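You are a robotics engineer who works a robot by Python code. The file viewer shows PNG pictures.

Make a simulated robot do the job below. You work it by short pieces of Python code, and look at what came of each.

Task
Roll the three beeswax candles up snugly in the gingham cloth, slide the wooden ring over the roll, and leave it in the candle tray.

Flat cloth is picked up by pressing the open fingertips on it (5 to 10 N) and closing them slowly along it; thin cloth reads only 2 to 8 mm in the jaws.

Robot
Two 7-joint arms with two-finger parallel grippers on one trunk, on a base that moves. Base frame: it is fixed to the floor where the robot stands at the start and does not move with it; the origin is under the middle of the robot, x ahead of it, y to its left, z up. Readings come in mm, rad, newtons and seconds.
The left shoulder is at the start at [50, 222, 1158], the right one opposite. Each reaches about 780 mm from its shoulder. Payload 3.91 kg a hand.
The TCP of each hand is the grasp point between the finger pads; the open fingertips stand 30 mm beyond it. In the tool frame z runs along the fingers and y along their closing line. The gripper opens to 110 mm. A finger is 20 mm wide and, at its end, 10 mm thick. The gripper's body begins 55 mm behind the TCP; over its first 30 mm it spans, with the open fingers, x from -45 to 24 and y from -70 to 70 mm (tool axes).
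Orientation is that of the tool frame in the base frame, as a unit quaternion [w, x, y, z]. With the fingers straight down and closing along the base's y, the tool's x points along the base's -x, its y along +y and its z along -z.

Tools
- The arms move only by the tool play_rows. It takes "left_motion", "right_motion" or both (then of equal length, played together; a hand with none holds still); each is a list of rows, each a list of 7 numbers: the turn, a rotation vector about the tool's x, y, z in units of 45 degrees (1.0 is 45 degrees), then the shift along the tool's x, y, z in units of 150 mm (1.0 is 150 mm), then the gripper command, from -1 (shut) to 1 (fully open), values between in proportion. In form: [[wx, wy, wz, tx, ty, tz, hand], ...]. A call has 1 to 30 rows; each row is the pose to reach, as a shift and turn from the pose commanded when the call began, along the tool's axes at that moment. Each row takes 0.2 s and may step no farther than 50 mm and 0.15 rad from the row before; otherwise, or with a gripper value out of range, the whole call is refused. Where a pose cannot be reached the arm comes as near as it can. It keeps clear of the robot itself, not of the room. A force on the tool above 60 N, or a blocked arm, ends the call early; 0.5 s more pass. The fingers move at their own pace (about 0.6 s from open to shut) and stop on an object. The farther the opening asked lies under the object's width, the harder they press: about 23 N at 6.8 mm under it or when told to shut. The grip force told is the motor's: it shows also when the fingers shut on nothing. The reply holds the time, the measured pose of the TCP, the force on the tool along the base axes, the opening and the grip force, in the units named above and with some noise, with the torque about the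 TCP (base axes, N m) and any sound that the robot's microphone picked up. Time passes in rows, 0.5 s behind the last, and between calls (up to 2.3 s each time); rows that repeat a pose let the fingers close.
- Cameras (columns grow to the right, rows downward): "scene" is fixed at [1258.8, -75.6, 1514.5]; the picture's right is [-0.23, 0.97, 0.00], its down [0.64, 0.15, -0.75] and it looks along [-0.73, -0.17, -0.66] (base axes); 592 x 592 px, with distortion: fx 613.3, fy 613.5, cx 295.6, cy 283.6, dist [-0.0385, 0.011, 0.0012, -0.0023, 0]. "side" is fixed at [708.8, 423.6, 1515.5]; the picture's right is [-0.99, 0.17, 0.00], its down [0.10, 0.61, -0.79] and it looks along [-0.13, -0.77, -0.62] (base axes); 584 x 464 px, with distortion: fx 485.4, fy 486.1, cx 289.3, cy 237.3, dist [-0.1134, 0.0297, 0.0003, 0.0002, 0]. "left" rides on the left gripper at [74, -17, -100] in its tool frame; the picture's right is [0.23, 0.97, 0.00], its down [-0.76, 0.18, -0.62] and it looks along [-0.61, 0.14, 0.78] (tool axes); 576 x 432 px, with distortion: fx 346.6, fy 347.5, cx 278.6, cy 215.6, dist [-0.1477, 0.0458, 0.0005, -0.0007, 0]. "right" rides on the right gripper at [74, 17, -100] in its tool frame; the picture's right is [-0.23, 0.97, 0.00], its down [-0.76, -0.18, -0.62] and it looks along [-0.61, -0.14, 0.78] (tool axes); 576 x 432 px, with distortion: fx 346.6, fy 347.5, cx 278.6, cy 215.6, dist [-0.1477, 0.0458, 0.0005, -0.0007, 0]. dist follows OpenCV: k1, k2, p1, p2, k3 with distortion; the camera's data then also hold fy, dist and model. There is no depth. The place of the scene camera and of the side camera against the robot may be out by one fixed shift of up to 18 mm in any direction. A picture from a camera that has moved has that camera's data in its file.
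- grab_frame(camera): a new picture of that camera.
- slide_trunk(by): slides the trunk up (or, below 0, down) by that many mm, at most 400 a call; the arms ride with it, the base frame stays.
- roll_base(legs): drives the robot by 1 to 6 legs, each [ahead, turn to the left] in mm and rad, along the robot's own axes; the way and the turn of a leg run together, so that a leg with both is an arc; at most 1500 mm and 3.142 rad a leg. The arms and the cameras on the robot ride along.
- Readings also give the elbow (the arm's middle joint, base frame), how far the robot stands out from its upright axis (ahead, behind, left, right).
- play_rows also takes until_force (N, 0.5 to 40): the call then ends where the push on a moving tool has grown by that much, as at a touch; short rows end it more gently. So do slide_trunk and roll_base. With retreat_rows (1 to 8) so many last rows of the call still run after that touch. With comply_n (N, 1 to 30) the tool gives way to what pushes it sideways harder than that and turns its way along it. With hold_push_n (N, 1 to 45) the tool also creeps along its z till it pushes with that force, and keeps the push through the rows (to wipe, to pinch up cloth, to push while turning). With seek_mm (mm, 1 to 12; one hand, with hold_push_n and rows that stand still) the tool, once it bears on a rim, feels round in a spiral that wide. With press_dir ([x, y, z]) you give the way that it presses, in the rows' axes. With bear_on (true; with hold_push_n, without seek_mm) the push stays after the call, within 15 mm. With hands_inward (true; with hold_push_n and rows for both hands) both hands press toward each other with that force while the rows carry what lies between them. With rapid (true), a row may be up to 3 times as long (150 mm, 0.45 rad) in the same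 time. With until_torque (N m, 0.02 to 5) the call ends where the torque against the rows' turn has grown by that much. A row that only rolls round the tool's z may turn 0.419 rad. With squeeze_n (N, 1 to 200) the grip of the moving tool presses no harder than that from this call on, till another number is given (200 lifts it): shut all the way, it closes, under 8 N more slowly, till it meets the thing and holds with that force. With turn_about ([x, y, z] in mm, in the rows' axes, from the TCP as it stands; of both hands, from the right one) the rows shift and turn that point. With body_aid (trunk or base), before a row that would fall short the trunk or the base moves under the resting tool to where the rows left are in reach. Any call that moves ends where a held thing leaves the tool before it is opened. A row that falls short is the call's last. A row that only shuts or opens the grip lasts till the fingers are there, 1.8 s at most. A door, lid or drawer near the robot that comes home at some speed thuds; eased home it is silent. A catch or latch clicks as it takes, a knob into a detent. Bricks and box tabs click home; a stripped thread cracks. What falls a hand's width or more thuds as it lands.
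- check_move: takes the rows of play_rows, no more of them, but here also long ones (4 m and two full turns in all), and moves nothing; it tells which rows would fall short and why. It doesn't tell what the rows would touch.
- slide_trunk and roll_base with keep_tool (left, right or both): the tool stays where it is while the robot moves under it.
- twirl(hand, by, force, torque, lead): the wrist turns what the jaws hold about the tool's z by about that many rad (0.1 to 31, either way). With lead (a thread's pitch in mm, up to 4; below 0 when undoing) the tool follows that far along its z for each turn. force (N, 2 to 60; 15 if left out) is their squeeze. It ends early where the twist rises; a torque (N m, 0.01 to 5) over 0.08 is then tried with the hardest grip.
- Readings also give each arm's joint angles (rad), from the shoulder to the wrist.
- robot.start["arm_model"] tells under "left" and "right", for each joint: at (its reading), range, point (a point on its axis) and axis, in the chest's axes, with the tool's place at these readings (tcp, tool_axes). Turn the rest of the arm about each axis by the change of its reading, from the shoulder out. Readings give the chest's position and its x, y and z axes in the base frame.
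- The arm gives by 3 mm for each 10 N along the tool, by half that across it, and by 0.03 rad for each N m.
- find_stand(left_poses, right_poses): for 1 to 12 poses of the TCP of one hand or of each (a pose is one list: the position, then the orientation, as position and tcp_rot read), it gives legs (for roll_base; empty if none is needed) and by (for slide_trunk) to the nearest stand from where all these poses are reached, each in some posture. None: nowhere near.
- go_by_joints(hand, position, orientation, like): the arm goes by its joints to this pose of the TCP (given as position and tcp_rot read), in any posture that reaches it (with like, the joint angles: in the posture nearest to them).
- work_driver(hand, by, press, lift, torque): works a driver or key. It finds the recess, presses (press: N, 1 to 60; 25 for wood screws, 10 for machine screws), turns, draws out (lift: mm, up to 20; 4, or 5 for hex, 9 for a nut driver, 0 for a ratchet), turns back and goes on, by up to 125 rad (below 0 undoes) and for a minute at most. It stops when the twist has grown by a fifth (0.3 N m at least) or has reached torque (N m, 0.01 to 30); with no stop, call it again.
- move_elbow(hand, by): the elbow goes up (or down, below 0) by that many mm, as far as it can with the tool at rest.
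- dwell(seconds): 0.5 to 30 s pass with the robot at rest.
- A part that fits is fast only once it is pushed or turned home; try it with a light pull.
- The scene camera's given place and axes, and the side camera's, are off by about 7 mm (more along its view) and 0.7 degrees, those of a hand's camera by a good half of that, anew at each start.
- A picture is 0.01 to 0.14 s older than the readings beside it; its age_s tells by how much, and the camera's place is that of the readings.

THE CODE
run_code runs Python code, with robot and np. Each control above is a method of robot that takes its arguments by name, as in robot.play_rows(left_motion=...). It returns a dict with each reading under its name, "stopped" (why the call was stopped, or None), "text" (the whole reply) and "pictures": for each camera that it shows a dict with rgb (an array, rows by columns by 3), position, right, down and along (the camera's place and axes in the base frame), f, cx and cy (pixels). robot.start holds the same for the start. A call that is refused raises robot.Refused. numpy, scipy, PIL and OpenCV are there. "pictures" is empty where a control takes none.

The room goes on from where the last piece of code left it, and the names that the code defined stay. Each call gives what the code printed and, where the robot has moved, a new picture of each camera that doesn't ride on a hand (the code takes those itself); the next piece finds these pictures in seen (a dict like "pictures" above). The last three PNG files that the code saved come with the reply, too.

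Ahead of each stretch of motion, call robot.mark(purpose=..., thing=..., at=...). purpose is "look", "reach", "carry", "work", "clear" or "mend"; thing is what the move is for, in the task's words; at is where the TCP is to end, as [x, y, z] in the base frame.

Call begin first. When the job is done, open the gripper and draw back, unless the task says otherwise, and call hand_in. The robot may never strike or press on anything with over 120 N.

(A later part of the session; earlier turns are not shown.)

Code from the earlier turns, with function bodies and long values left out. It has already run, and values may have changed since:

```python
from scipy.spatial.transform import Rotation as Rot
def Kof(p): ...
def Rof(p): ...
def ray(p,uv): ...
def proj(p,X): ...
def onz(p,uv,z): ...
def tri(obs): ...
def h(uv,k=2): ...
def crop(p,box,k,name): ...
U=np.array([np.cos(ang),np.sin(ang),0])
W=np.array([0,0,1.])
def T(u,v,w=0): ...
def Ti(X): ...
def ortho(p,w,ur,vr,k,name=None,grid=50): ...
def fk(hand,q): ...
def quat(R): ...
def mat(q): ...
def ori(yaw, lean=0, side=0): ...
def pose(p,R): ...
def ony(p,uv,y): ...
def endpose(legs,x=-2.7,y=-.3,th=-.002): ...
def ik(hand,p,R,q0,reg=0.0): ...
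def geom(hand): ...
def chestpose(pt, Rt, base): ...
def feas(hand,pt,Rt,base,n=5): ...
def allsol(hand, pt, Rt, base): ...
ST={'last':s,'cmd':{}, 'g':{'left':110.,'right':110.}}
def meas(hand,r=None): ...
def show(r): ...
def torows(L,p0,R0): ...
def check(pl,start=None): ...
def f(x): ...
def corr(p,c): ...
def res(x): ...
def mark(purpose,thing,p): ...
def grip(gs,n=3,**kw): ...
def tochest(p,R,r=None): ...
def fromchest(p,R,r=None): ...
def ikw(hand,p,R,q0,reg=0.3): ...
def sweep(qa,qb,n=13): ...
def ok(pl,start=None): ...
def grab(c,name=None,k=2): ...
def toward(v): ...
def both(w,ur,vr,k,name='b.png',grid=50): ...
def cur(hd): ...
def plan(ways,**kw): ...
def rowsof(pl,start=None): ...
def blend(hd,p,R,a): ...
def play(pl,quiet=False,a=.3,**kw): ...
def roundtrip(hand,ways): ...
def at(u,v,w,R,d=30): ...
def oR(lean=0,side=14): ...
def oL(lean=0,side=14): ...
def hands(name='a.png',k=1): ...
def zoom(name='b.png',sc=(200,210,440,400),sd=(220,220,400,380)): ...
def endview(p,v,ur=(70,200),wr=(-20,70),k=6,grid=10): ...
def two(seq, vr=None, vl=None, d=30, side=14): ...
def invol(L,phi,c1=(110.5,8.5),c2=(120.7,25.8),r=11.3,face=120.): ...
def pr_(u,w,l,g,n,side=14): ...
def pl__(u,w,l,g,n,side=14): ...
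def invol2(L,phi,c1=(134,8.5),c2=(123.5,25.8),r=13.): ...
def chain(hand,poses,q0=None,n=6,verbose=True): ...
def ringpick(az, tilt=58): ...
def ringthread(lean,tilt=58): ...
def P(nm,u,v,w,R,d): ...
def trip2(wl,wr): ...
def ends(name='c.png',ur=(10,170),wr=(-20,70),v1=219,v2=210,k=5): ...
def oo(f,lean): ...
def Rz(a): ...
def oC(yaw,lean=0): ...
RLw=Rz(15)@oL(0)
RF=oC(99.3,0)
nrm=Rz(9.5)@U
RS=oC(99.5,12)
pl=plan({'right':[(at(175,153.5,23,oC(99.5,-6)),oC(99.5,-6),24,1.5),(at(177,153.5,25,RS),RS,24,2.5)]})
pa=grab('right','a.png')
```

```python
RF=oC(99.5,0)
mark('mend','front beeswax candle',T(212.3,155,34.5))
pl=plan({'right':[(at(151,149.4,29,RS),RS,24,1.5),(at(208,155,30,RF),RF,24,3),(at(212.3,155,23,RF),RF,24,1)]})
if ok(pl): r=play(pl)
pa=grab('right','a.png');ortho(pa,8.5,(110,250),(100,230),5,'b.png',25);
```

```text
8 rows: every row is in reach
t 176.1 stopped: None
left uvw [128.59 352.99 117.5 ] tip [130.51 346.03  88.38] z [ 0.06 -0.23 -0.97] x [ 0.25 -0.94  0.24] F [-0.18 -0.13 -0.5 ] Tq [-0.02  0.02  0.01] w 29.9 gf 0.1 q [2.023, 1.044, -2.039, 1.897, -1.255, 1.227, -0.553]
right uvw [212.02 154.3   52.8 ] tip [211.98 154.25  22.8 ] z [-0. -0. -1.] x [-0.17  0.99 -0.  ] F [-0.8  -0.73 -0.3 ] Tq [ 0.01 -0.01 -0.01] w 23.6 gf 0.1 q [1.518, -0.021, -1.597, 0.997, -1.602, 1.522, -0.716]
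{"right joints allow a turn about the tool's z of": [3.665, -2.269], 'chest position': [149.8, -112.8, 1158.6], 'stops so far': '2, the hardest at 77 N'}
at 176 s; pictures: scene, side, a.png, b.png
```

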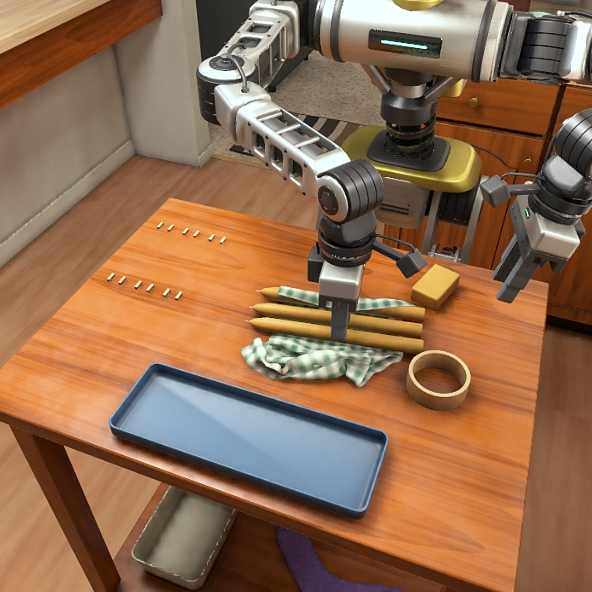

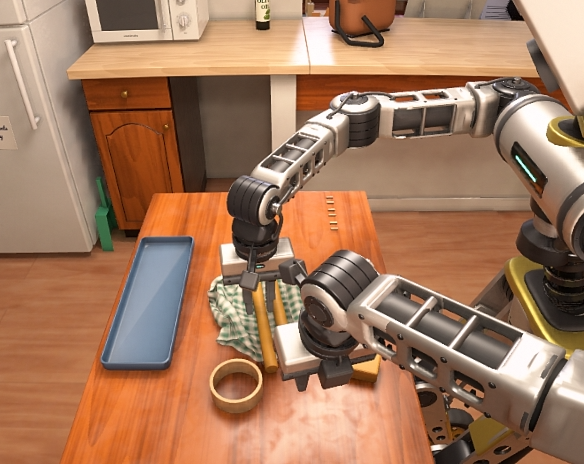

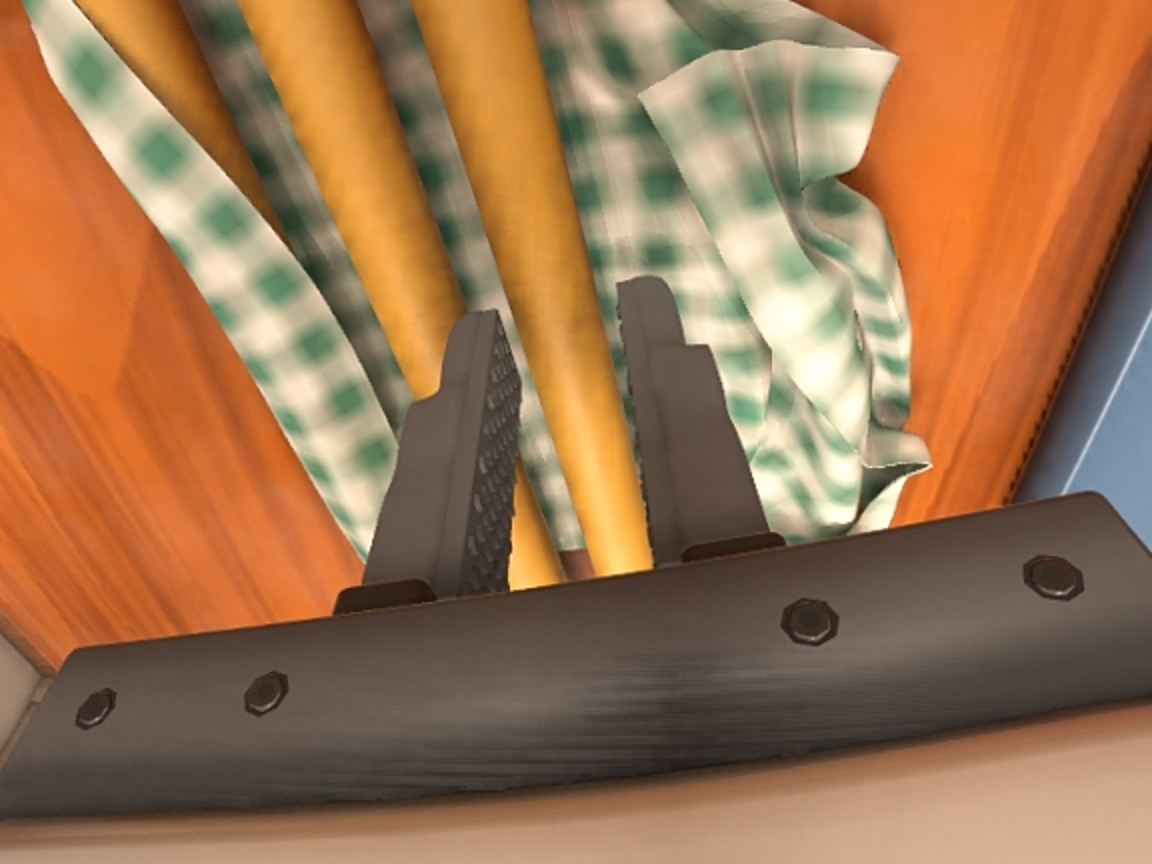

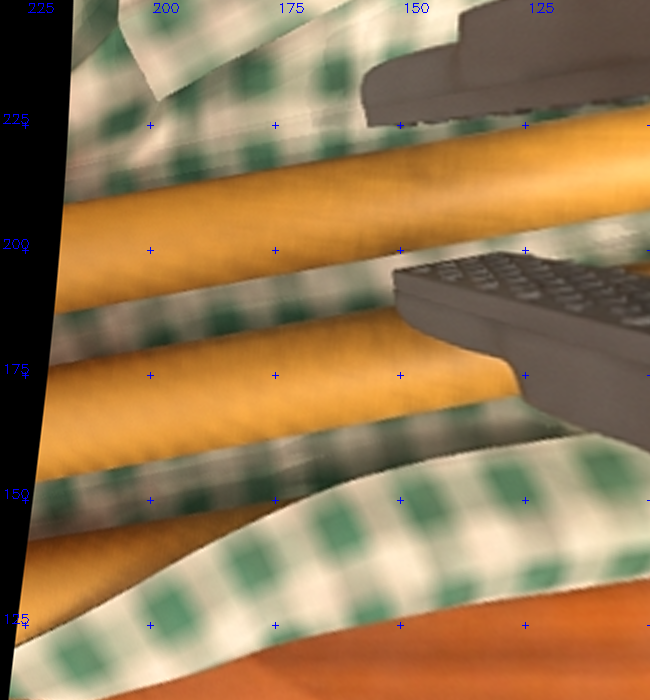

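```python
def take(u,v,R,g=24,wt=34.5):
    pl=plan({'right':[(T(u,v,49),R,g,1),(T(u,v,wt),R,g,2.5)]},sm=1)
    if not ok(pl): return False
    r=play(pl,quiet=True,until_force=7)
    print('down',r['stopped'],Ti(meas('right')[0]),r['right_ft_force'])
    if r['stopped']: return False
    r=robot.play_rows(right_motion=[[0,0,0,0,0,0,-1.]]*3,squeeze_n=15);ST['last']={**ST['last'],**r};ST['g']['right']=0.
    print('grip',r['right_width'],r['right_grasp_force'])
    return 16<r['right_width']<22
def park(vs,R0):
    p,R=cur('right');c=Ti(p);Rp_=ori(180)
    mid=Rot.from_matrix([R0,Rp_]).mean().as_matrix()
    way=[(T(c[0],c[1],62),R0,0.,1.5),(T(c[0]-10,c[1]-45,82),R0,0.),(T(150,(c[1]+vs)/2-40,82),mid,0.),(T(129,vs,62),Rp_,0.),(T(129,vs,45),Rp_,0.,1.5)]
    mark('mend','beeswax candle, back to its chocks',T(129,vs,33))
    pl=plan({'right':way})
    if ok(pl): return play(pl)
if take(210,154.5,RF): park(-209.7,RF)
pa=grab('right','a.png');ortho(pa,3,(20,170),(-260,-130),5,'b.png',25);zoom('c.png',sc=(60,180,300,350),sd=(230,170,400,290))
```

```text
5 rows: every row is in reach
down None [210.26 155.85  33.5 ] [-0.5, 0.1, -0.1]
grip 19.6 13.8
18 rows: every row is in reach
t 182.7 stopped: None
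left uvw [128.59 352.99 117.4 ] tip [130.51 346.03  88.28] z [ 0.06 -0.23 -0.97] x [ 0.25 -0.94  0.24] F [-0.24 -0.44 -0.3 ] Tq [-0.02 -0.    0.  ] w 29.9 gf 0.1 q [2.021, 1.044, -2.039, 1.897, -1.257, 1.225, -0.553]
right uvw [ 127.44 -209.09   44.4 ] tip [ 127.56 -209.14   14.4 ] z [ 0. -0. -1.] x [-1.    0.01 -0.  ] F [-0.75  0.29 -1.1 ] Tq [-0.03  0.02 -0.02] w 19.6 gf 13.4 q [1.497, 1.145, -1.611, 1.803, -1.628, 1.471, -2.473]
{"right joints allow a turn about the tool's z of": [5.411, -0.524], 'chest position': [149.7, -111.9, 1157.6], 'stops so far': '2, the hardest at 77 N'}
at 183 s; pictures: scene, side, a.png, b.png, c.png
```

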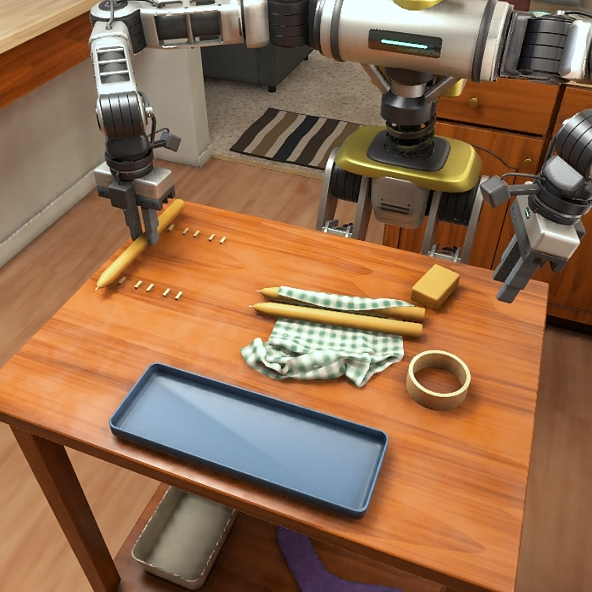

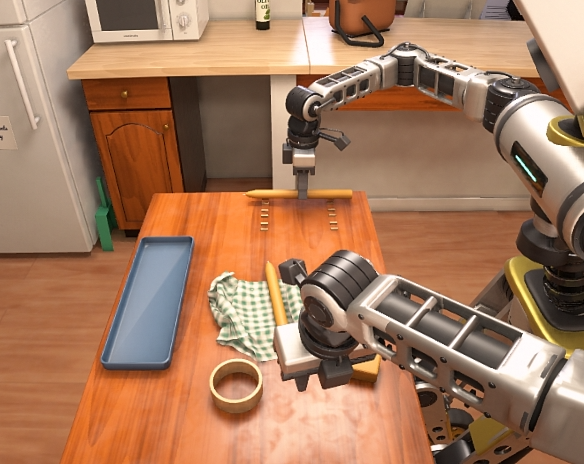

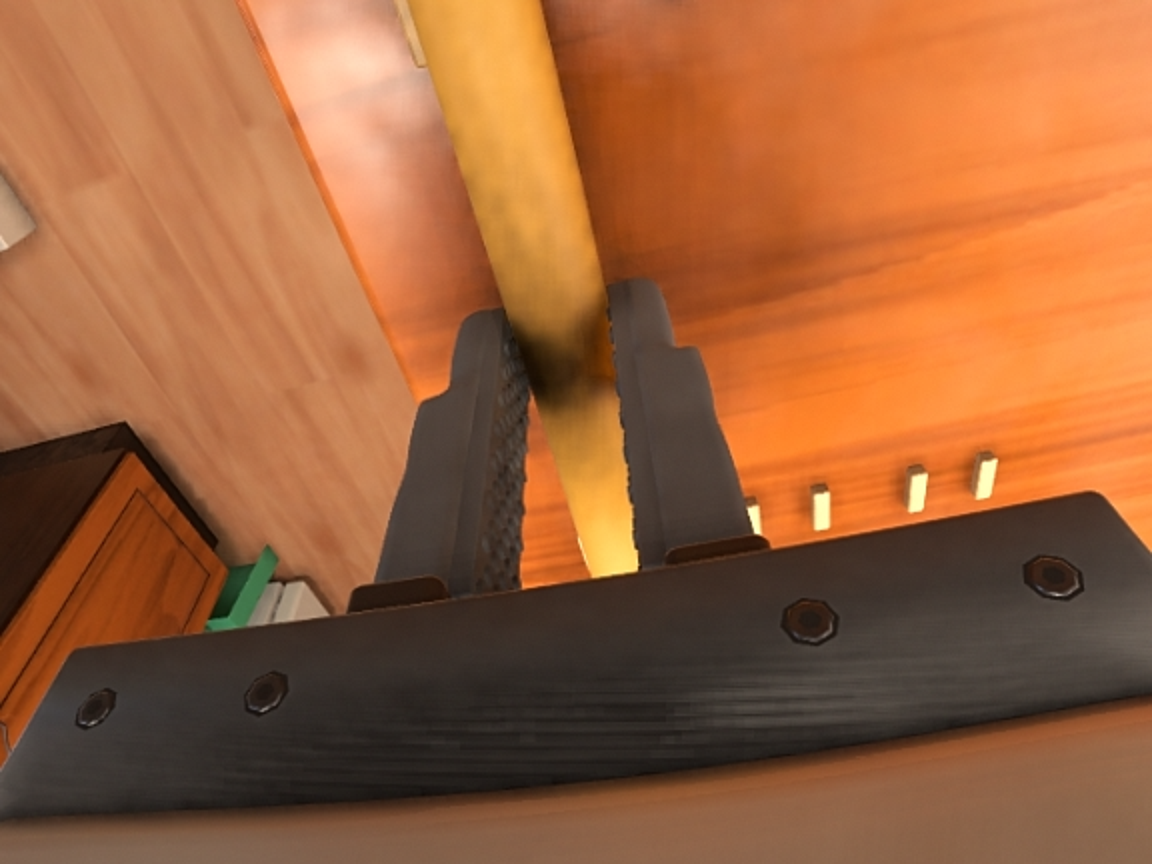

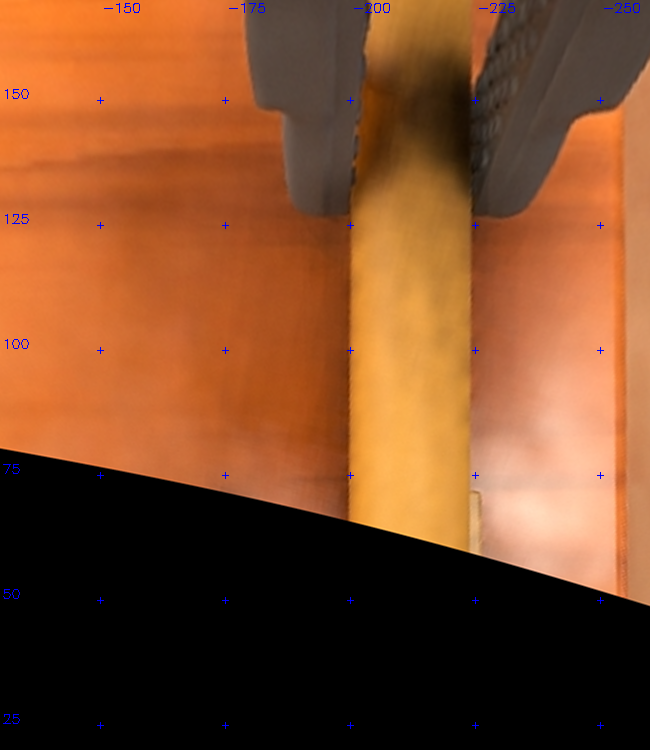

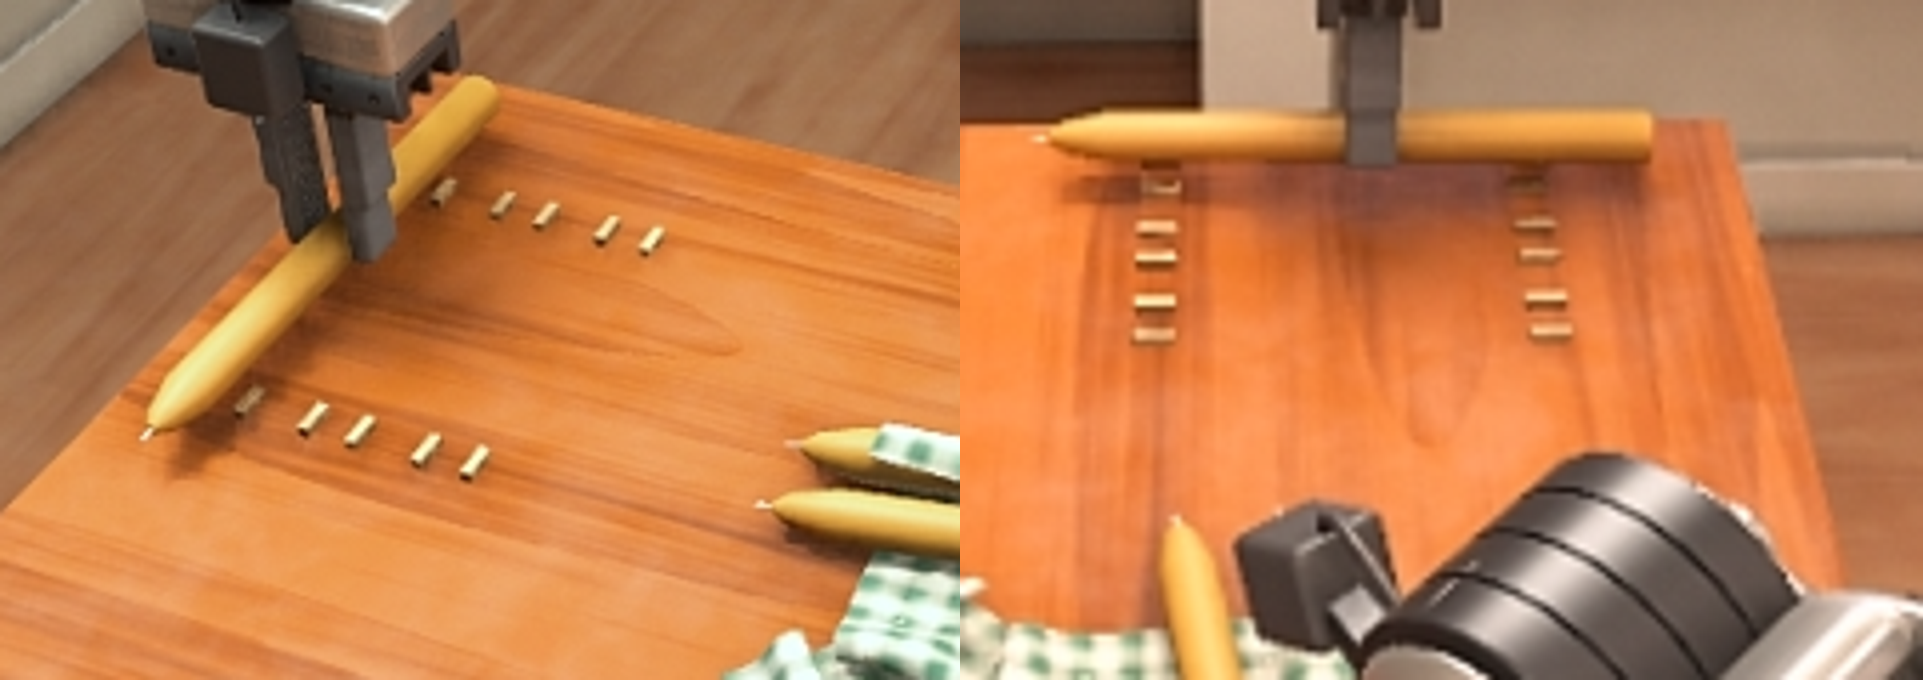

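```python
for uv in [(752,515),(821,507),(917,489),(986,476)]:
    o,d=ray(pa,np.array(uv)/2.);t=(884+2.5-o[2])/d[2];print(Ti(o+t*d))
def setdown(vs):
    Rp_=ori(180)
    pl=plan({'right':[(T(129,vs,41),Rp_,0.,1),(T(129,vs,30.5),Rp_,0.,2.5)]},sm=1)
    r=play(pl,quiet=True,until_force=3);print('set',r['stopped'],Ti(meas('right')[0]),r['right_ft_force'])
setdown(-212.8)
pa=grab('right','a.png');ortho(pa,3,(20,170),(-260,-130),5,'b.png',25);
```

```text
[ 212.81 -171.19    2.5 ]
[ 214.83 -150.06    2.5 ]
[ 214.84 -120.4     2.5 ]
[214.98 -98.8    2.5 ]
set stopped in row 5 (right hand): the force on the tool changed by as much as was asked; the commanded pose now lies on the row's line, as far along as the tool got [ 128.29 -211.99   35.9 ] [-0.8, 0.0, 0.4]
at 184 s; pictures: scene, side, a.png, b.png
```

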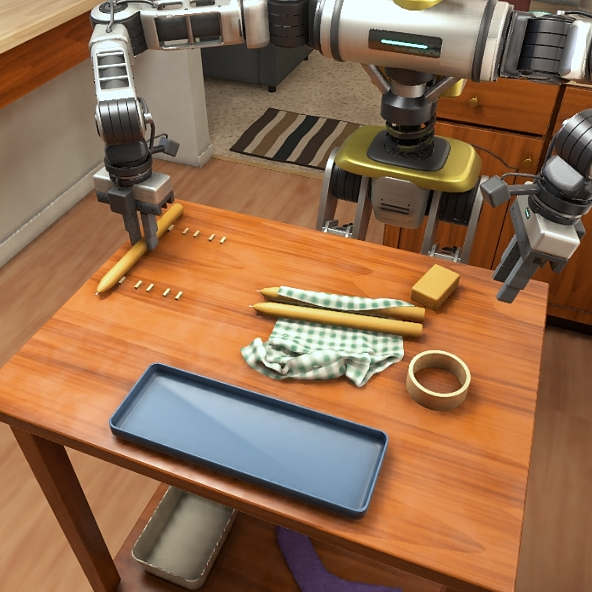

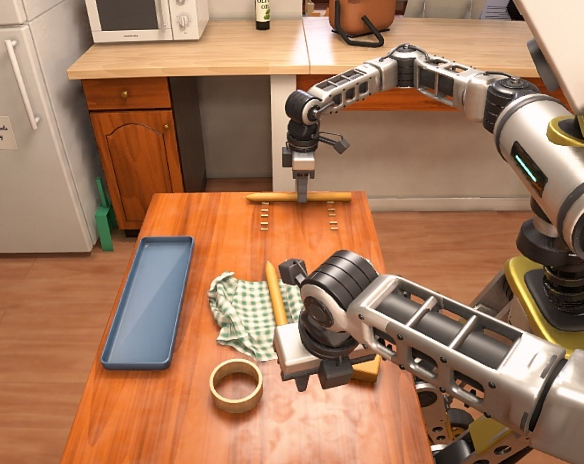

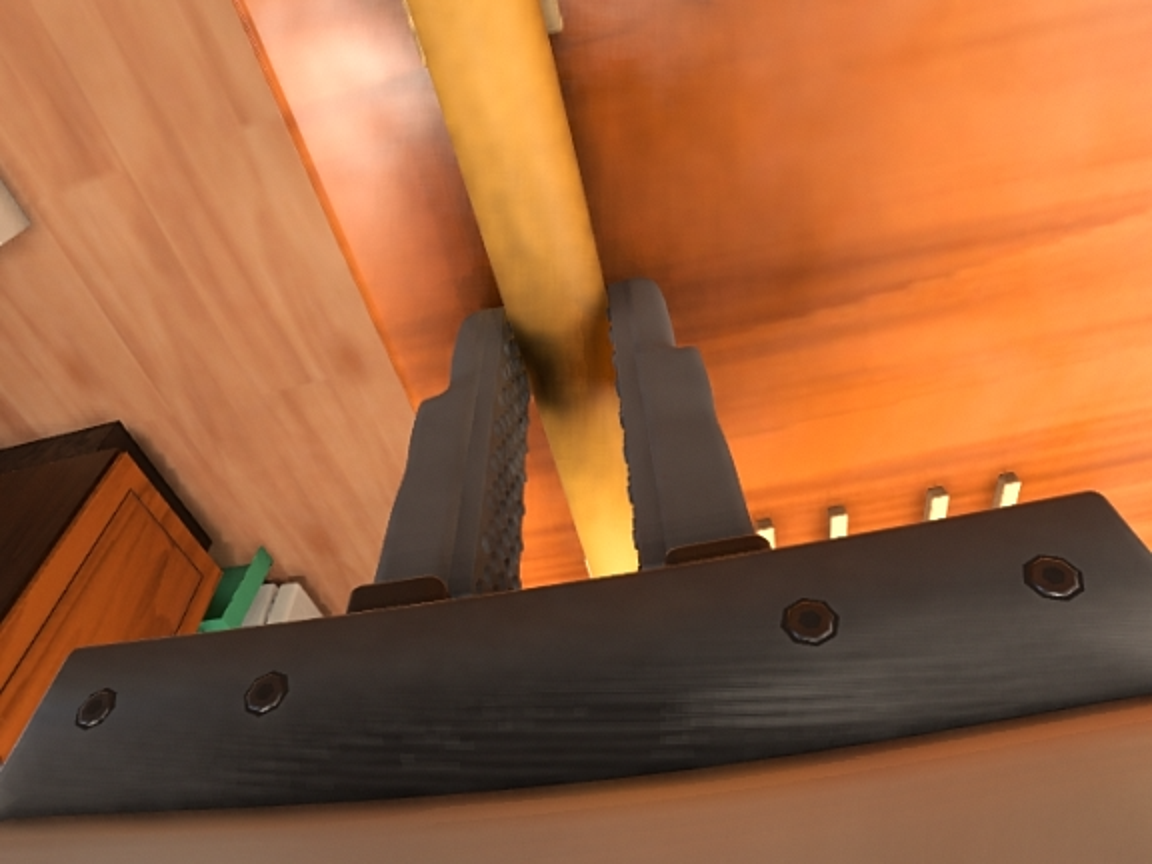

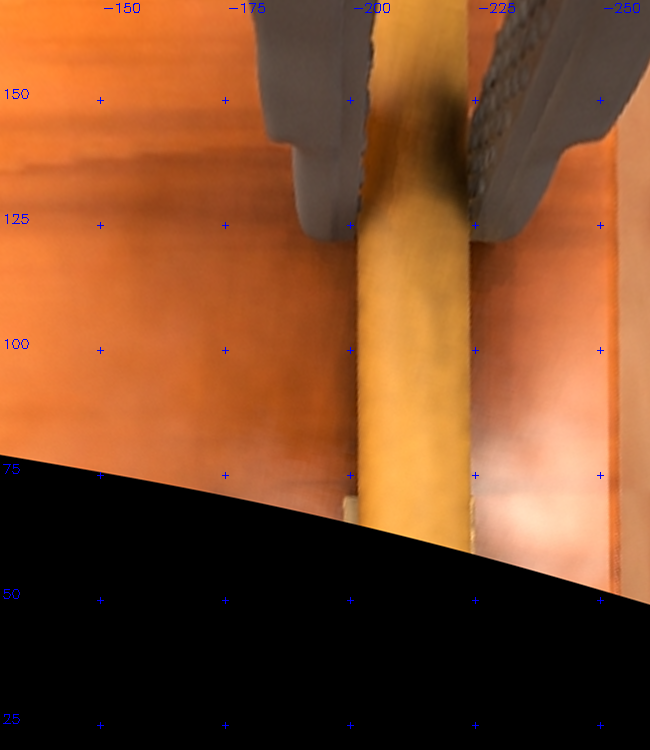

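```python
def leave(goal,Rg,g=24):
    p,R=cur('right');c=Ti(p);mid=Rot.from_matrix([R,Rg]).mean().as_matrix()
    way=[(p,R,26,2),(T(c[0],c[1],62),R,26,1.5),(T((c[0]+goal[0])/2,(c[1]+goal[1])/2,75),mid,g),(T(goal[0],goal[1]-10,66),Rg,g),(T(*goal),Rg,g,1)]
    pl=plan({'right':way})
    if ok(pl): return play(pl,quiet=True)
mark('mend','middle beeswax candle',T(179,148,34.5))
leave((179.5,148,55),RF);show(ST['last'])
pa=grab('right','a.png');ortho(pa,8.5,(100,240),(100,230),5,'b.png',25);
```

```text
19 rows: every row is in reach
t 188.4 stopped: None
left uvw [128.62 352.79 117.6 ] tip [130.54 345.83  88.48] z [ 0.06 -0.23 -0.97] x [ 0.25 -0.94  0.24] F [-0.25 -0.34  1.1 ] Tq [0.01 0.01 0.02] w 29.9 gf 0.0 q [2.026, 1.044, -2.037, 1.895, -1.251, 1.23, -0.553]
right uvw [180.2  148.67  56.7 ] tip [180.12 148.66  26.7 ] z [-0. -0. -1.] x [-0.16  0.99  0.  ] F [-0.17 -0.23  0.4 ] Tq [ 0.01 -0.01 -0.01] w 24.8 gf 0.0 q [1.515, 0.07, -1.578, 1.22, -1.616, 1.543, -0.583]
{"right joints allow a turn about the tool's z of": [3.491, -2.269], 'chest position': [149.3, -111.2, 1156.8], 'stops so far': '2, the hardest at 77 N'}
at 188 s; pictures: scene, side, a.png, b.png
```

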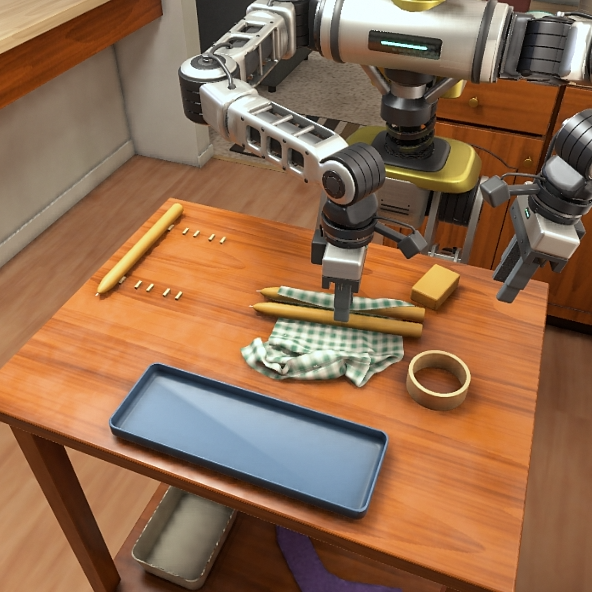

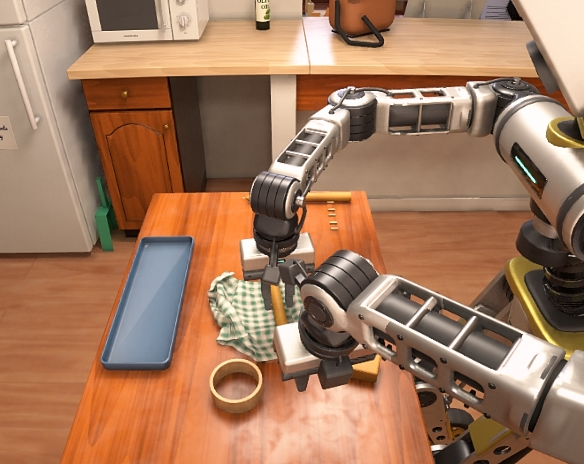

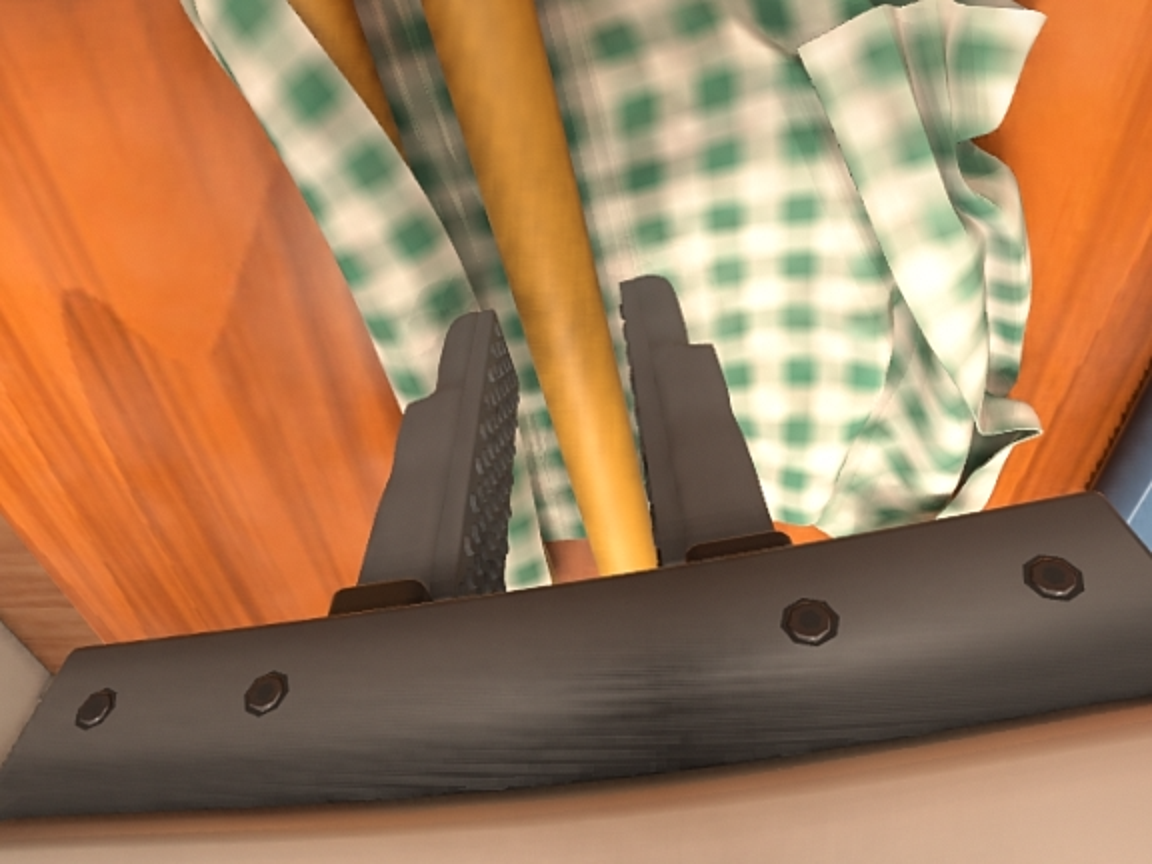

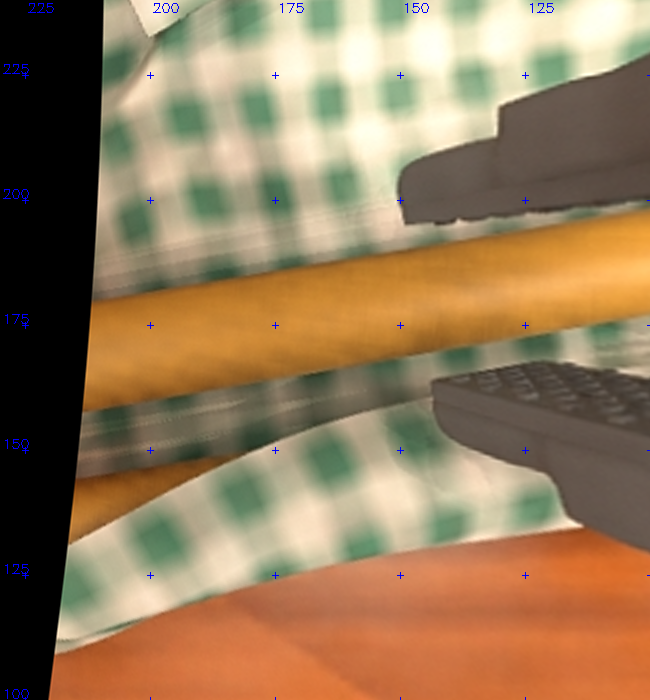

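```python
if take(180.2,148.5,RF):
    park(-161.2,RF);setdown(-161.2)
    pa=grab('right');ortho(pa,3,(20,170),(-230,-100),4,'c.png',25);
```

```text
5 rows: every row is in reach
down None [181.81 148.11  34.3 ] [0.0, -0.4, -0.2]
grip 19.8 13.3
18 rows: every row is in reach
t 195.0 stopped: None
left uvw [128.59 352.99 117.5 ] tip [130.51 346.03  88.38] z [ 0.06 -0.23 -0.97] x [ 0.25 -0.94  0.24] F [-0.52  0.12 -0.3 ] Tq [-0.05 -0.01  0.  ] w 29.9 gf 0.1 q [2.026, 1.044, -2.035, 1.895, -1.251, 1.23, -0.553]
right uvw [ 131.21 -162.16   44.3 ] tip [ 131.09 -162.17   14.3 ] z [-0. -0. -1.] x [-1. -0.  0.] F [-0.71  1.31 -0.8 ] Tq [-0.05  0.01  0.  ] w 19.8 gf 13.2 q [1.494, 1.038, -1.597, 1.829, -1.63, 1.494, -2.349]
{"right joints allow a turn about the tool's z of": [5.236, -0.524], 'chest position': [149.9, -112.6, 1156.2], 'stops so far': '2, the hardest at 77 N'}
set stopped in row 5 (right hand): the force on the tool changed by as much as was asked; the commanded pose now lies on the row's line, as far along as the tool got [ 128.83 -161.82   34.1 ] [0.4, 0.0, -0.3]
at 196 s; pictures: scene, side, c.png
```

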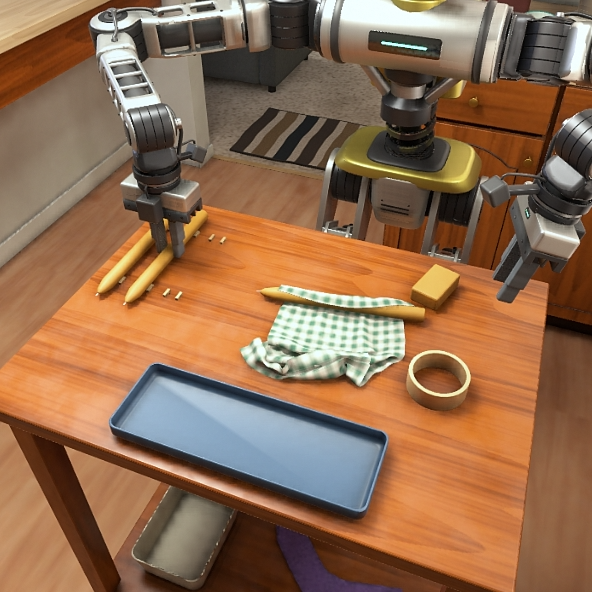

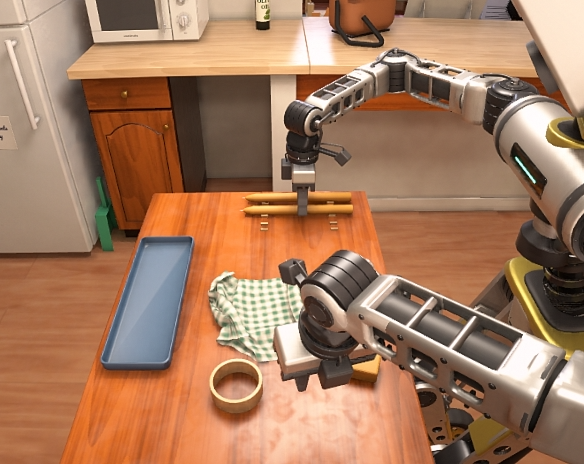

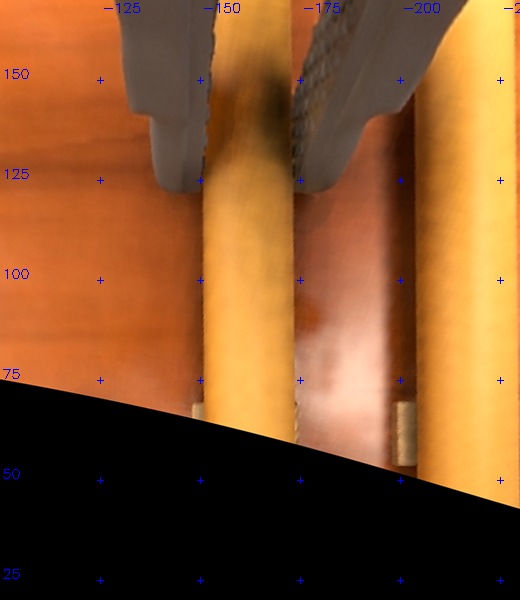

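```python
p,R=cur('right');c=Ti(p);mid=Rot.from_matrix([R,RF]).mean().as_matrix()
wr=[(p,R,26,2),(T(c[0],c[1],62),R,26,1.5),(T(135,30,78),mid,24),(T(130,225,68),RF,24),(T(128.5,238,58),RF,24,1)]
pl0,Rl0=cur('left');pl1=at(130,415,85,RLw)
wl=[(pl0,Rl0,30),(pl0,Rl0,30),(pl1,RLw,30),(pl1,RLw,30),(pl1,RLw,30)]
mark('mend','last beeswax candle',T(128.5,238,34.5))
pl=plan({'left':wl,'right':wr})
if ok(pl): play(pl)
pa=grab('right','a.png');ortho(pa,8.5,(60,200),(160,290),5,'b.png',25);
```

```text
19 rows: every row is in reach
t 200.6 stopped: None
left uvw [129.4  422.32 113.7 ] tip [131.33 415.37  84.58] z [ 0.06 -0.23 -0.97] x [ 0.25 -0.94  0.24] F [ 0.32  0.56 -0.2 ] Tq [ 0.02  0.   -0.03] w 29.9 gf 0.1 q [2.04, 1.19, -2.059, 1.82, -1.253, 1.304, -0.759]
right uvw [130.37 236.69  59.6 ] tip [130.39 236.61  29.6 ] z [ 0. -0. -1.] x [-0.16  0.99 -0.  ] F [-0.14  0.28 -0.6 ] Tq [0.02 0.   0.02] w 24.7 gf 0.0 q [1.524, -0.173, -1.585, 1.141, -1.613, 1.546, -0.419]
{"left joints allow a turn about the tool's z of": [2.269, -3.84], "right joints allow a turn about the tool's z of": [3.316, -2.443], 'chest position': [149.8, -112.6, 1155.9], 'stops so far': '2, the hardest at 77 N'}
at 201 s; pictures: scene, side, a.png, b.png
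```

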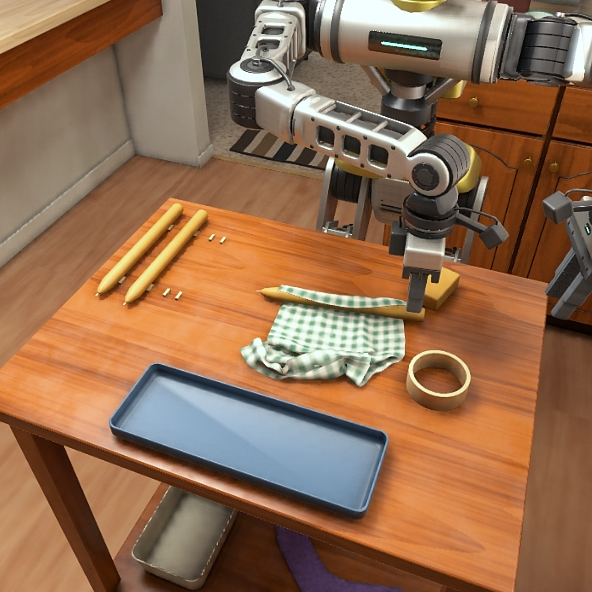

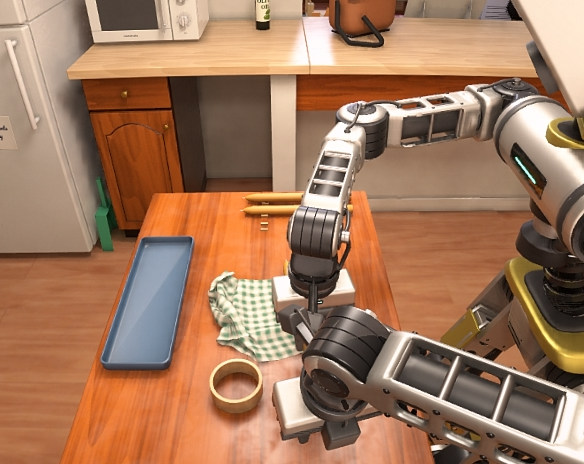

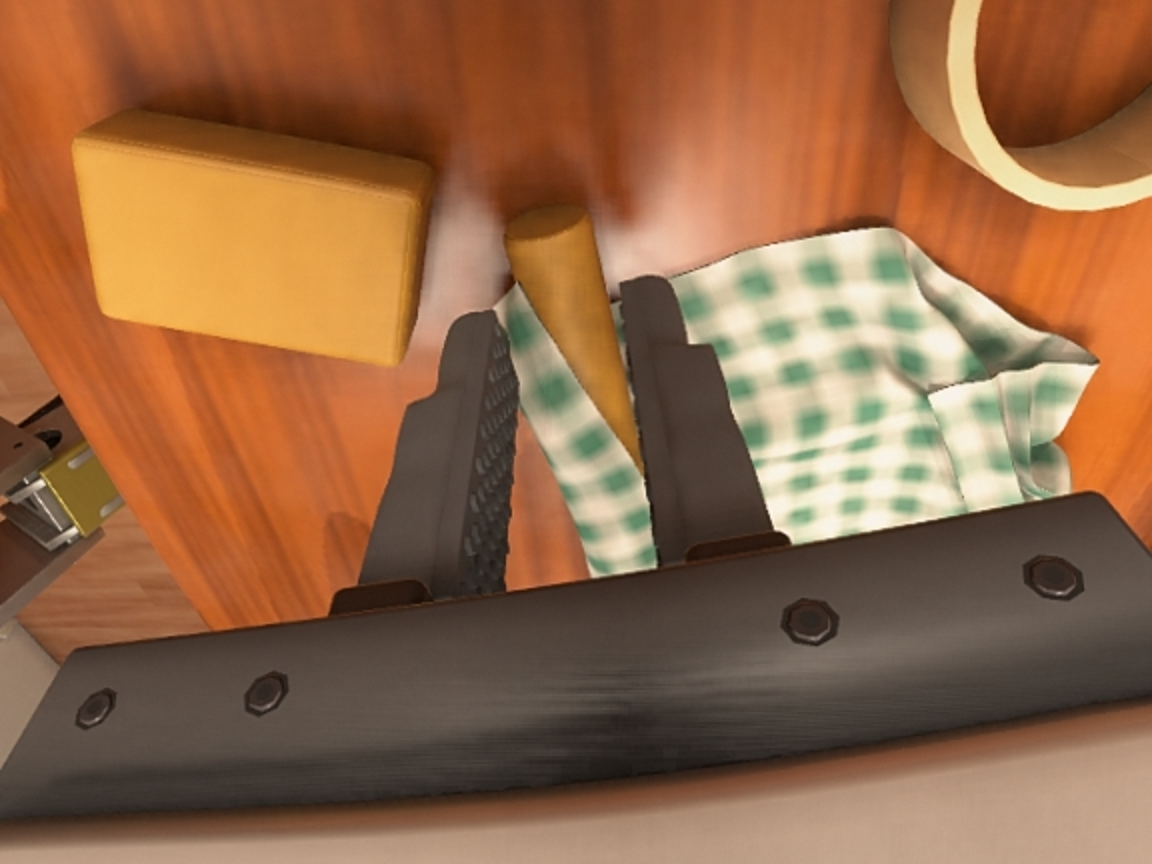

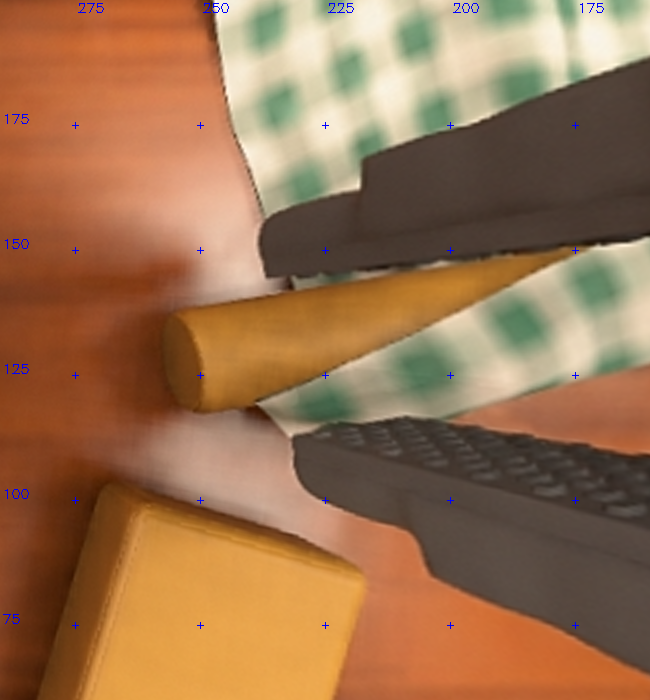

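```python
RF=oC(100,0)
if take(130.2,243.5,RF):
    p,R=cur('right');c=Ti(p)
    mark('mend','gingham cloth, open the near flap with the candle',T(100,195,44))
    pl=plan({'right':[(T(c[0]+1,c[1]-8,41),RF,0.,1.5),(T(c[0]+3,c[1]-42,42),RF,0.,2.5),(T(c[0]-32,c[1]-50,43),RF,0.,3)]})
    if ok(pl): play(pl)
pa=grab('right','a.png');zoom('c.png',sc=(220,240,470,410),sd=(190,230,400,400))
```

```text
5 rows: every row is in reach
down None [132.56 244.12  35.7 ] [-0.1, 0.5, -0.6]
grip 21.1 13.4
9 rows: every row is in reach
t 209.9 stopped: None
left uvw [129.4  422.32 113.6 ] tip [131.33 415.37  84.48] z [ 0.06 -0.23 -0.97] x [ 0.25 -0.94  0.24] F [ 0.33 -0.15  0.3 ] Tq [-0.03 -0.03  0.03] w 29.9 gf 0.0 q [2.04, 1.19, -2.059, 1.819, -1.251, 1.304, -0.759]
right uvw [ 99.28 193.03  42.1 ] tip [ 99.4  193.09  12.1 ] z [ 0.  0. -1.] x [-0.17  0.99  0.  ] F [ 0.65  0.4  -0.8 ] Tq [ 0.01 -0.02  0.03] w 21.1 gf 13.0 q [1.499, 0.012, -1.614, 1.459, -1.641, 1.515, -0.293]
{"right joints allow a turn about the tool's z of": [3.316, -2.618], 'chest position': [149.8, -112.6, 1155.9], 'stops so far': '2, the hardest at 77 N'}
at 210 s; pictures: scene, side, a.png, c.png
```

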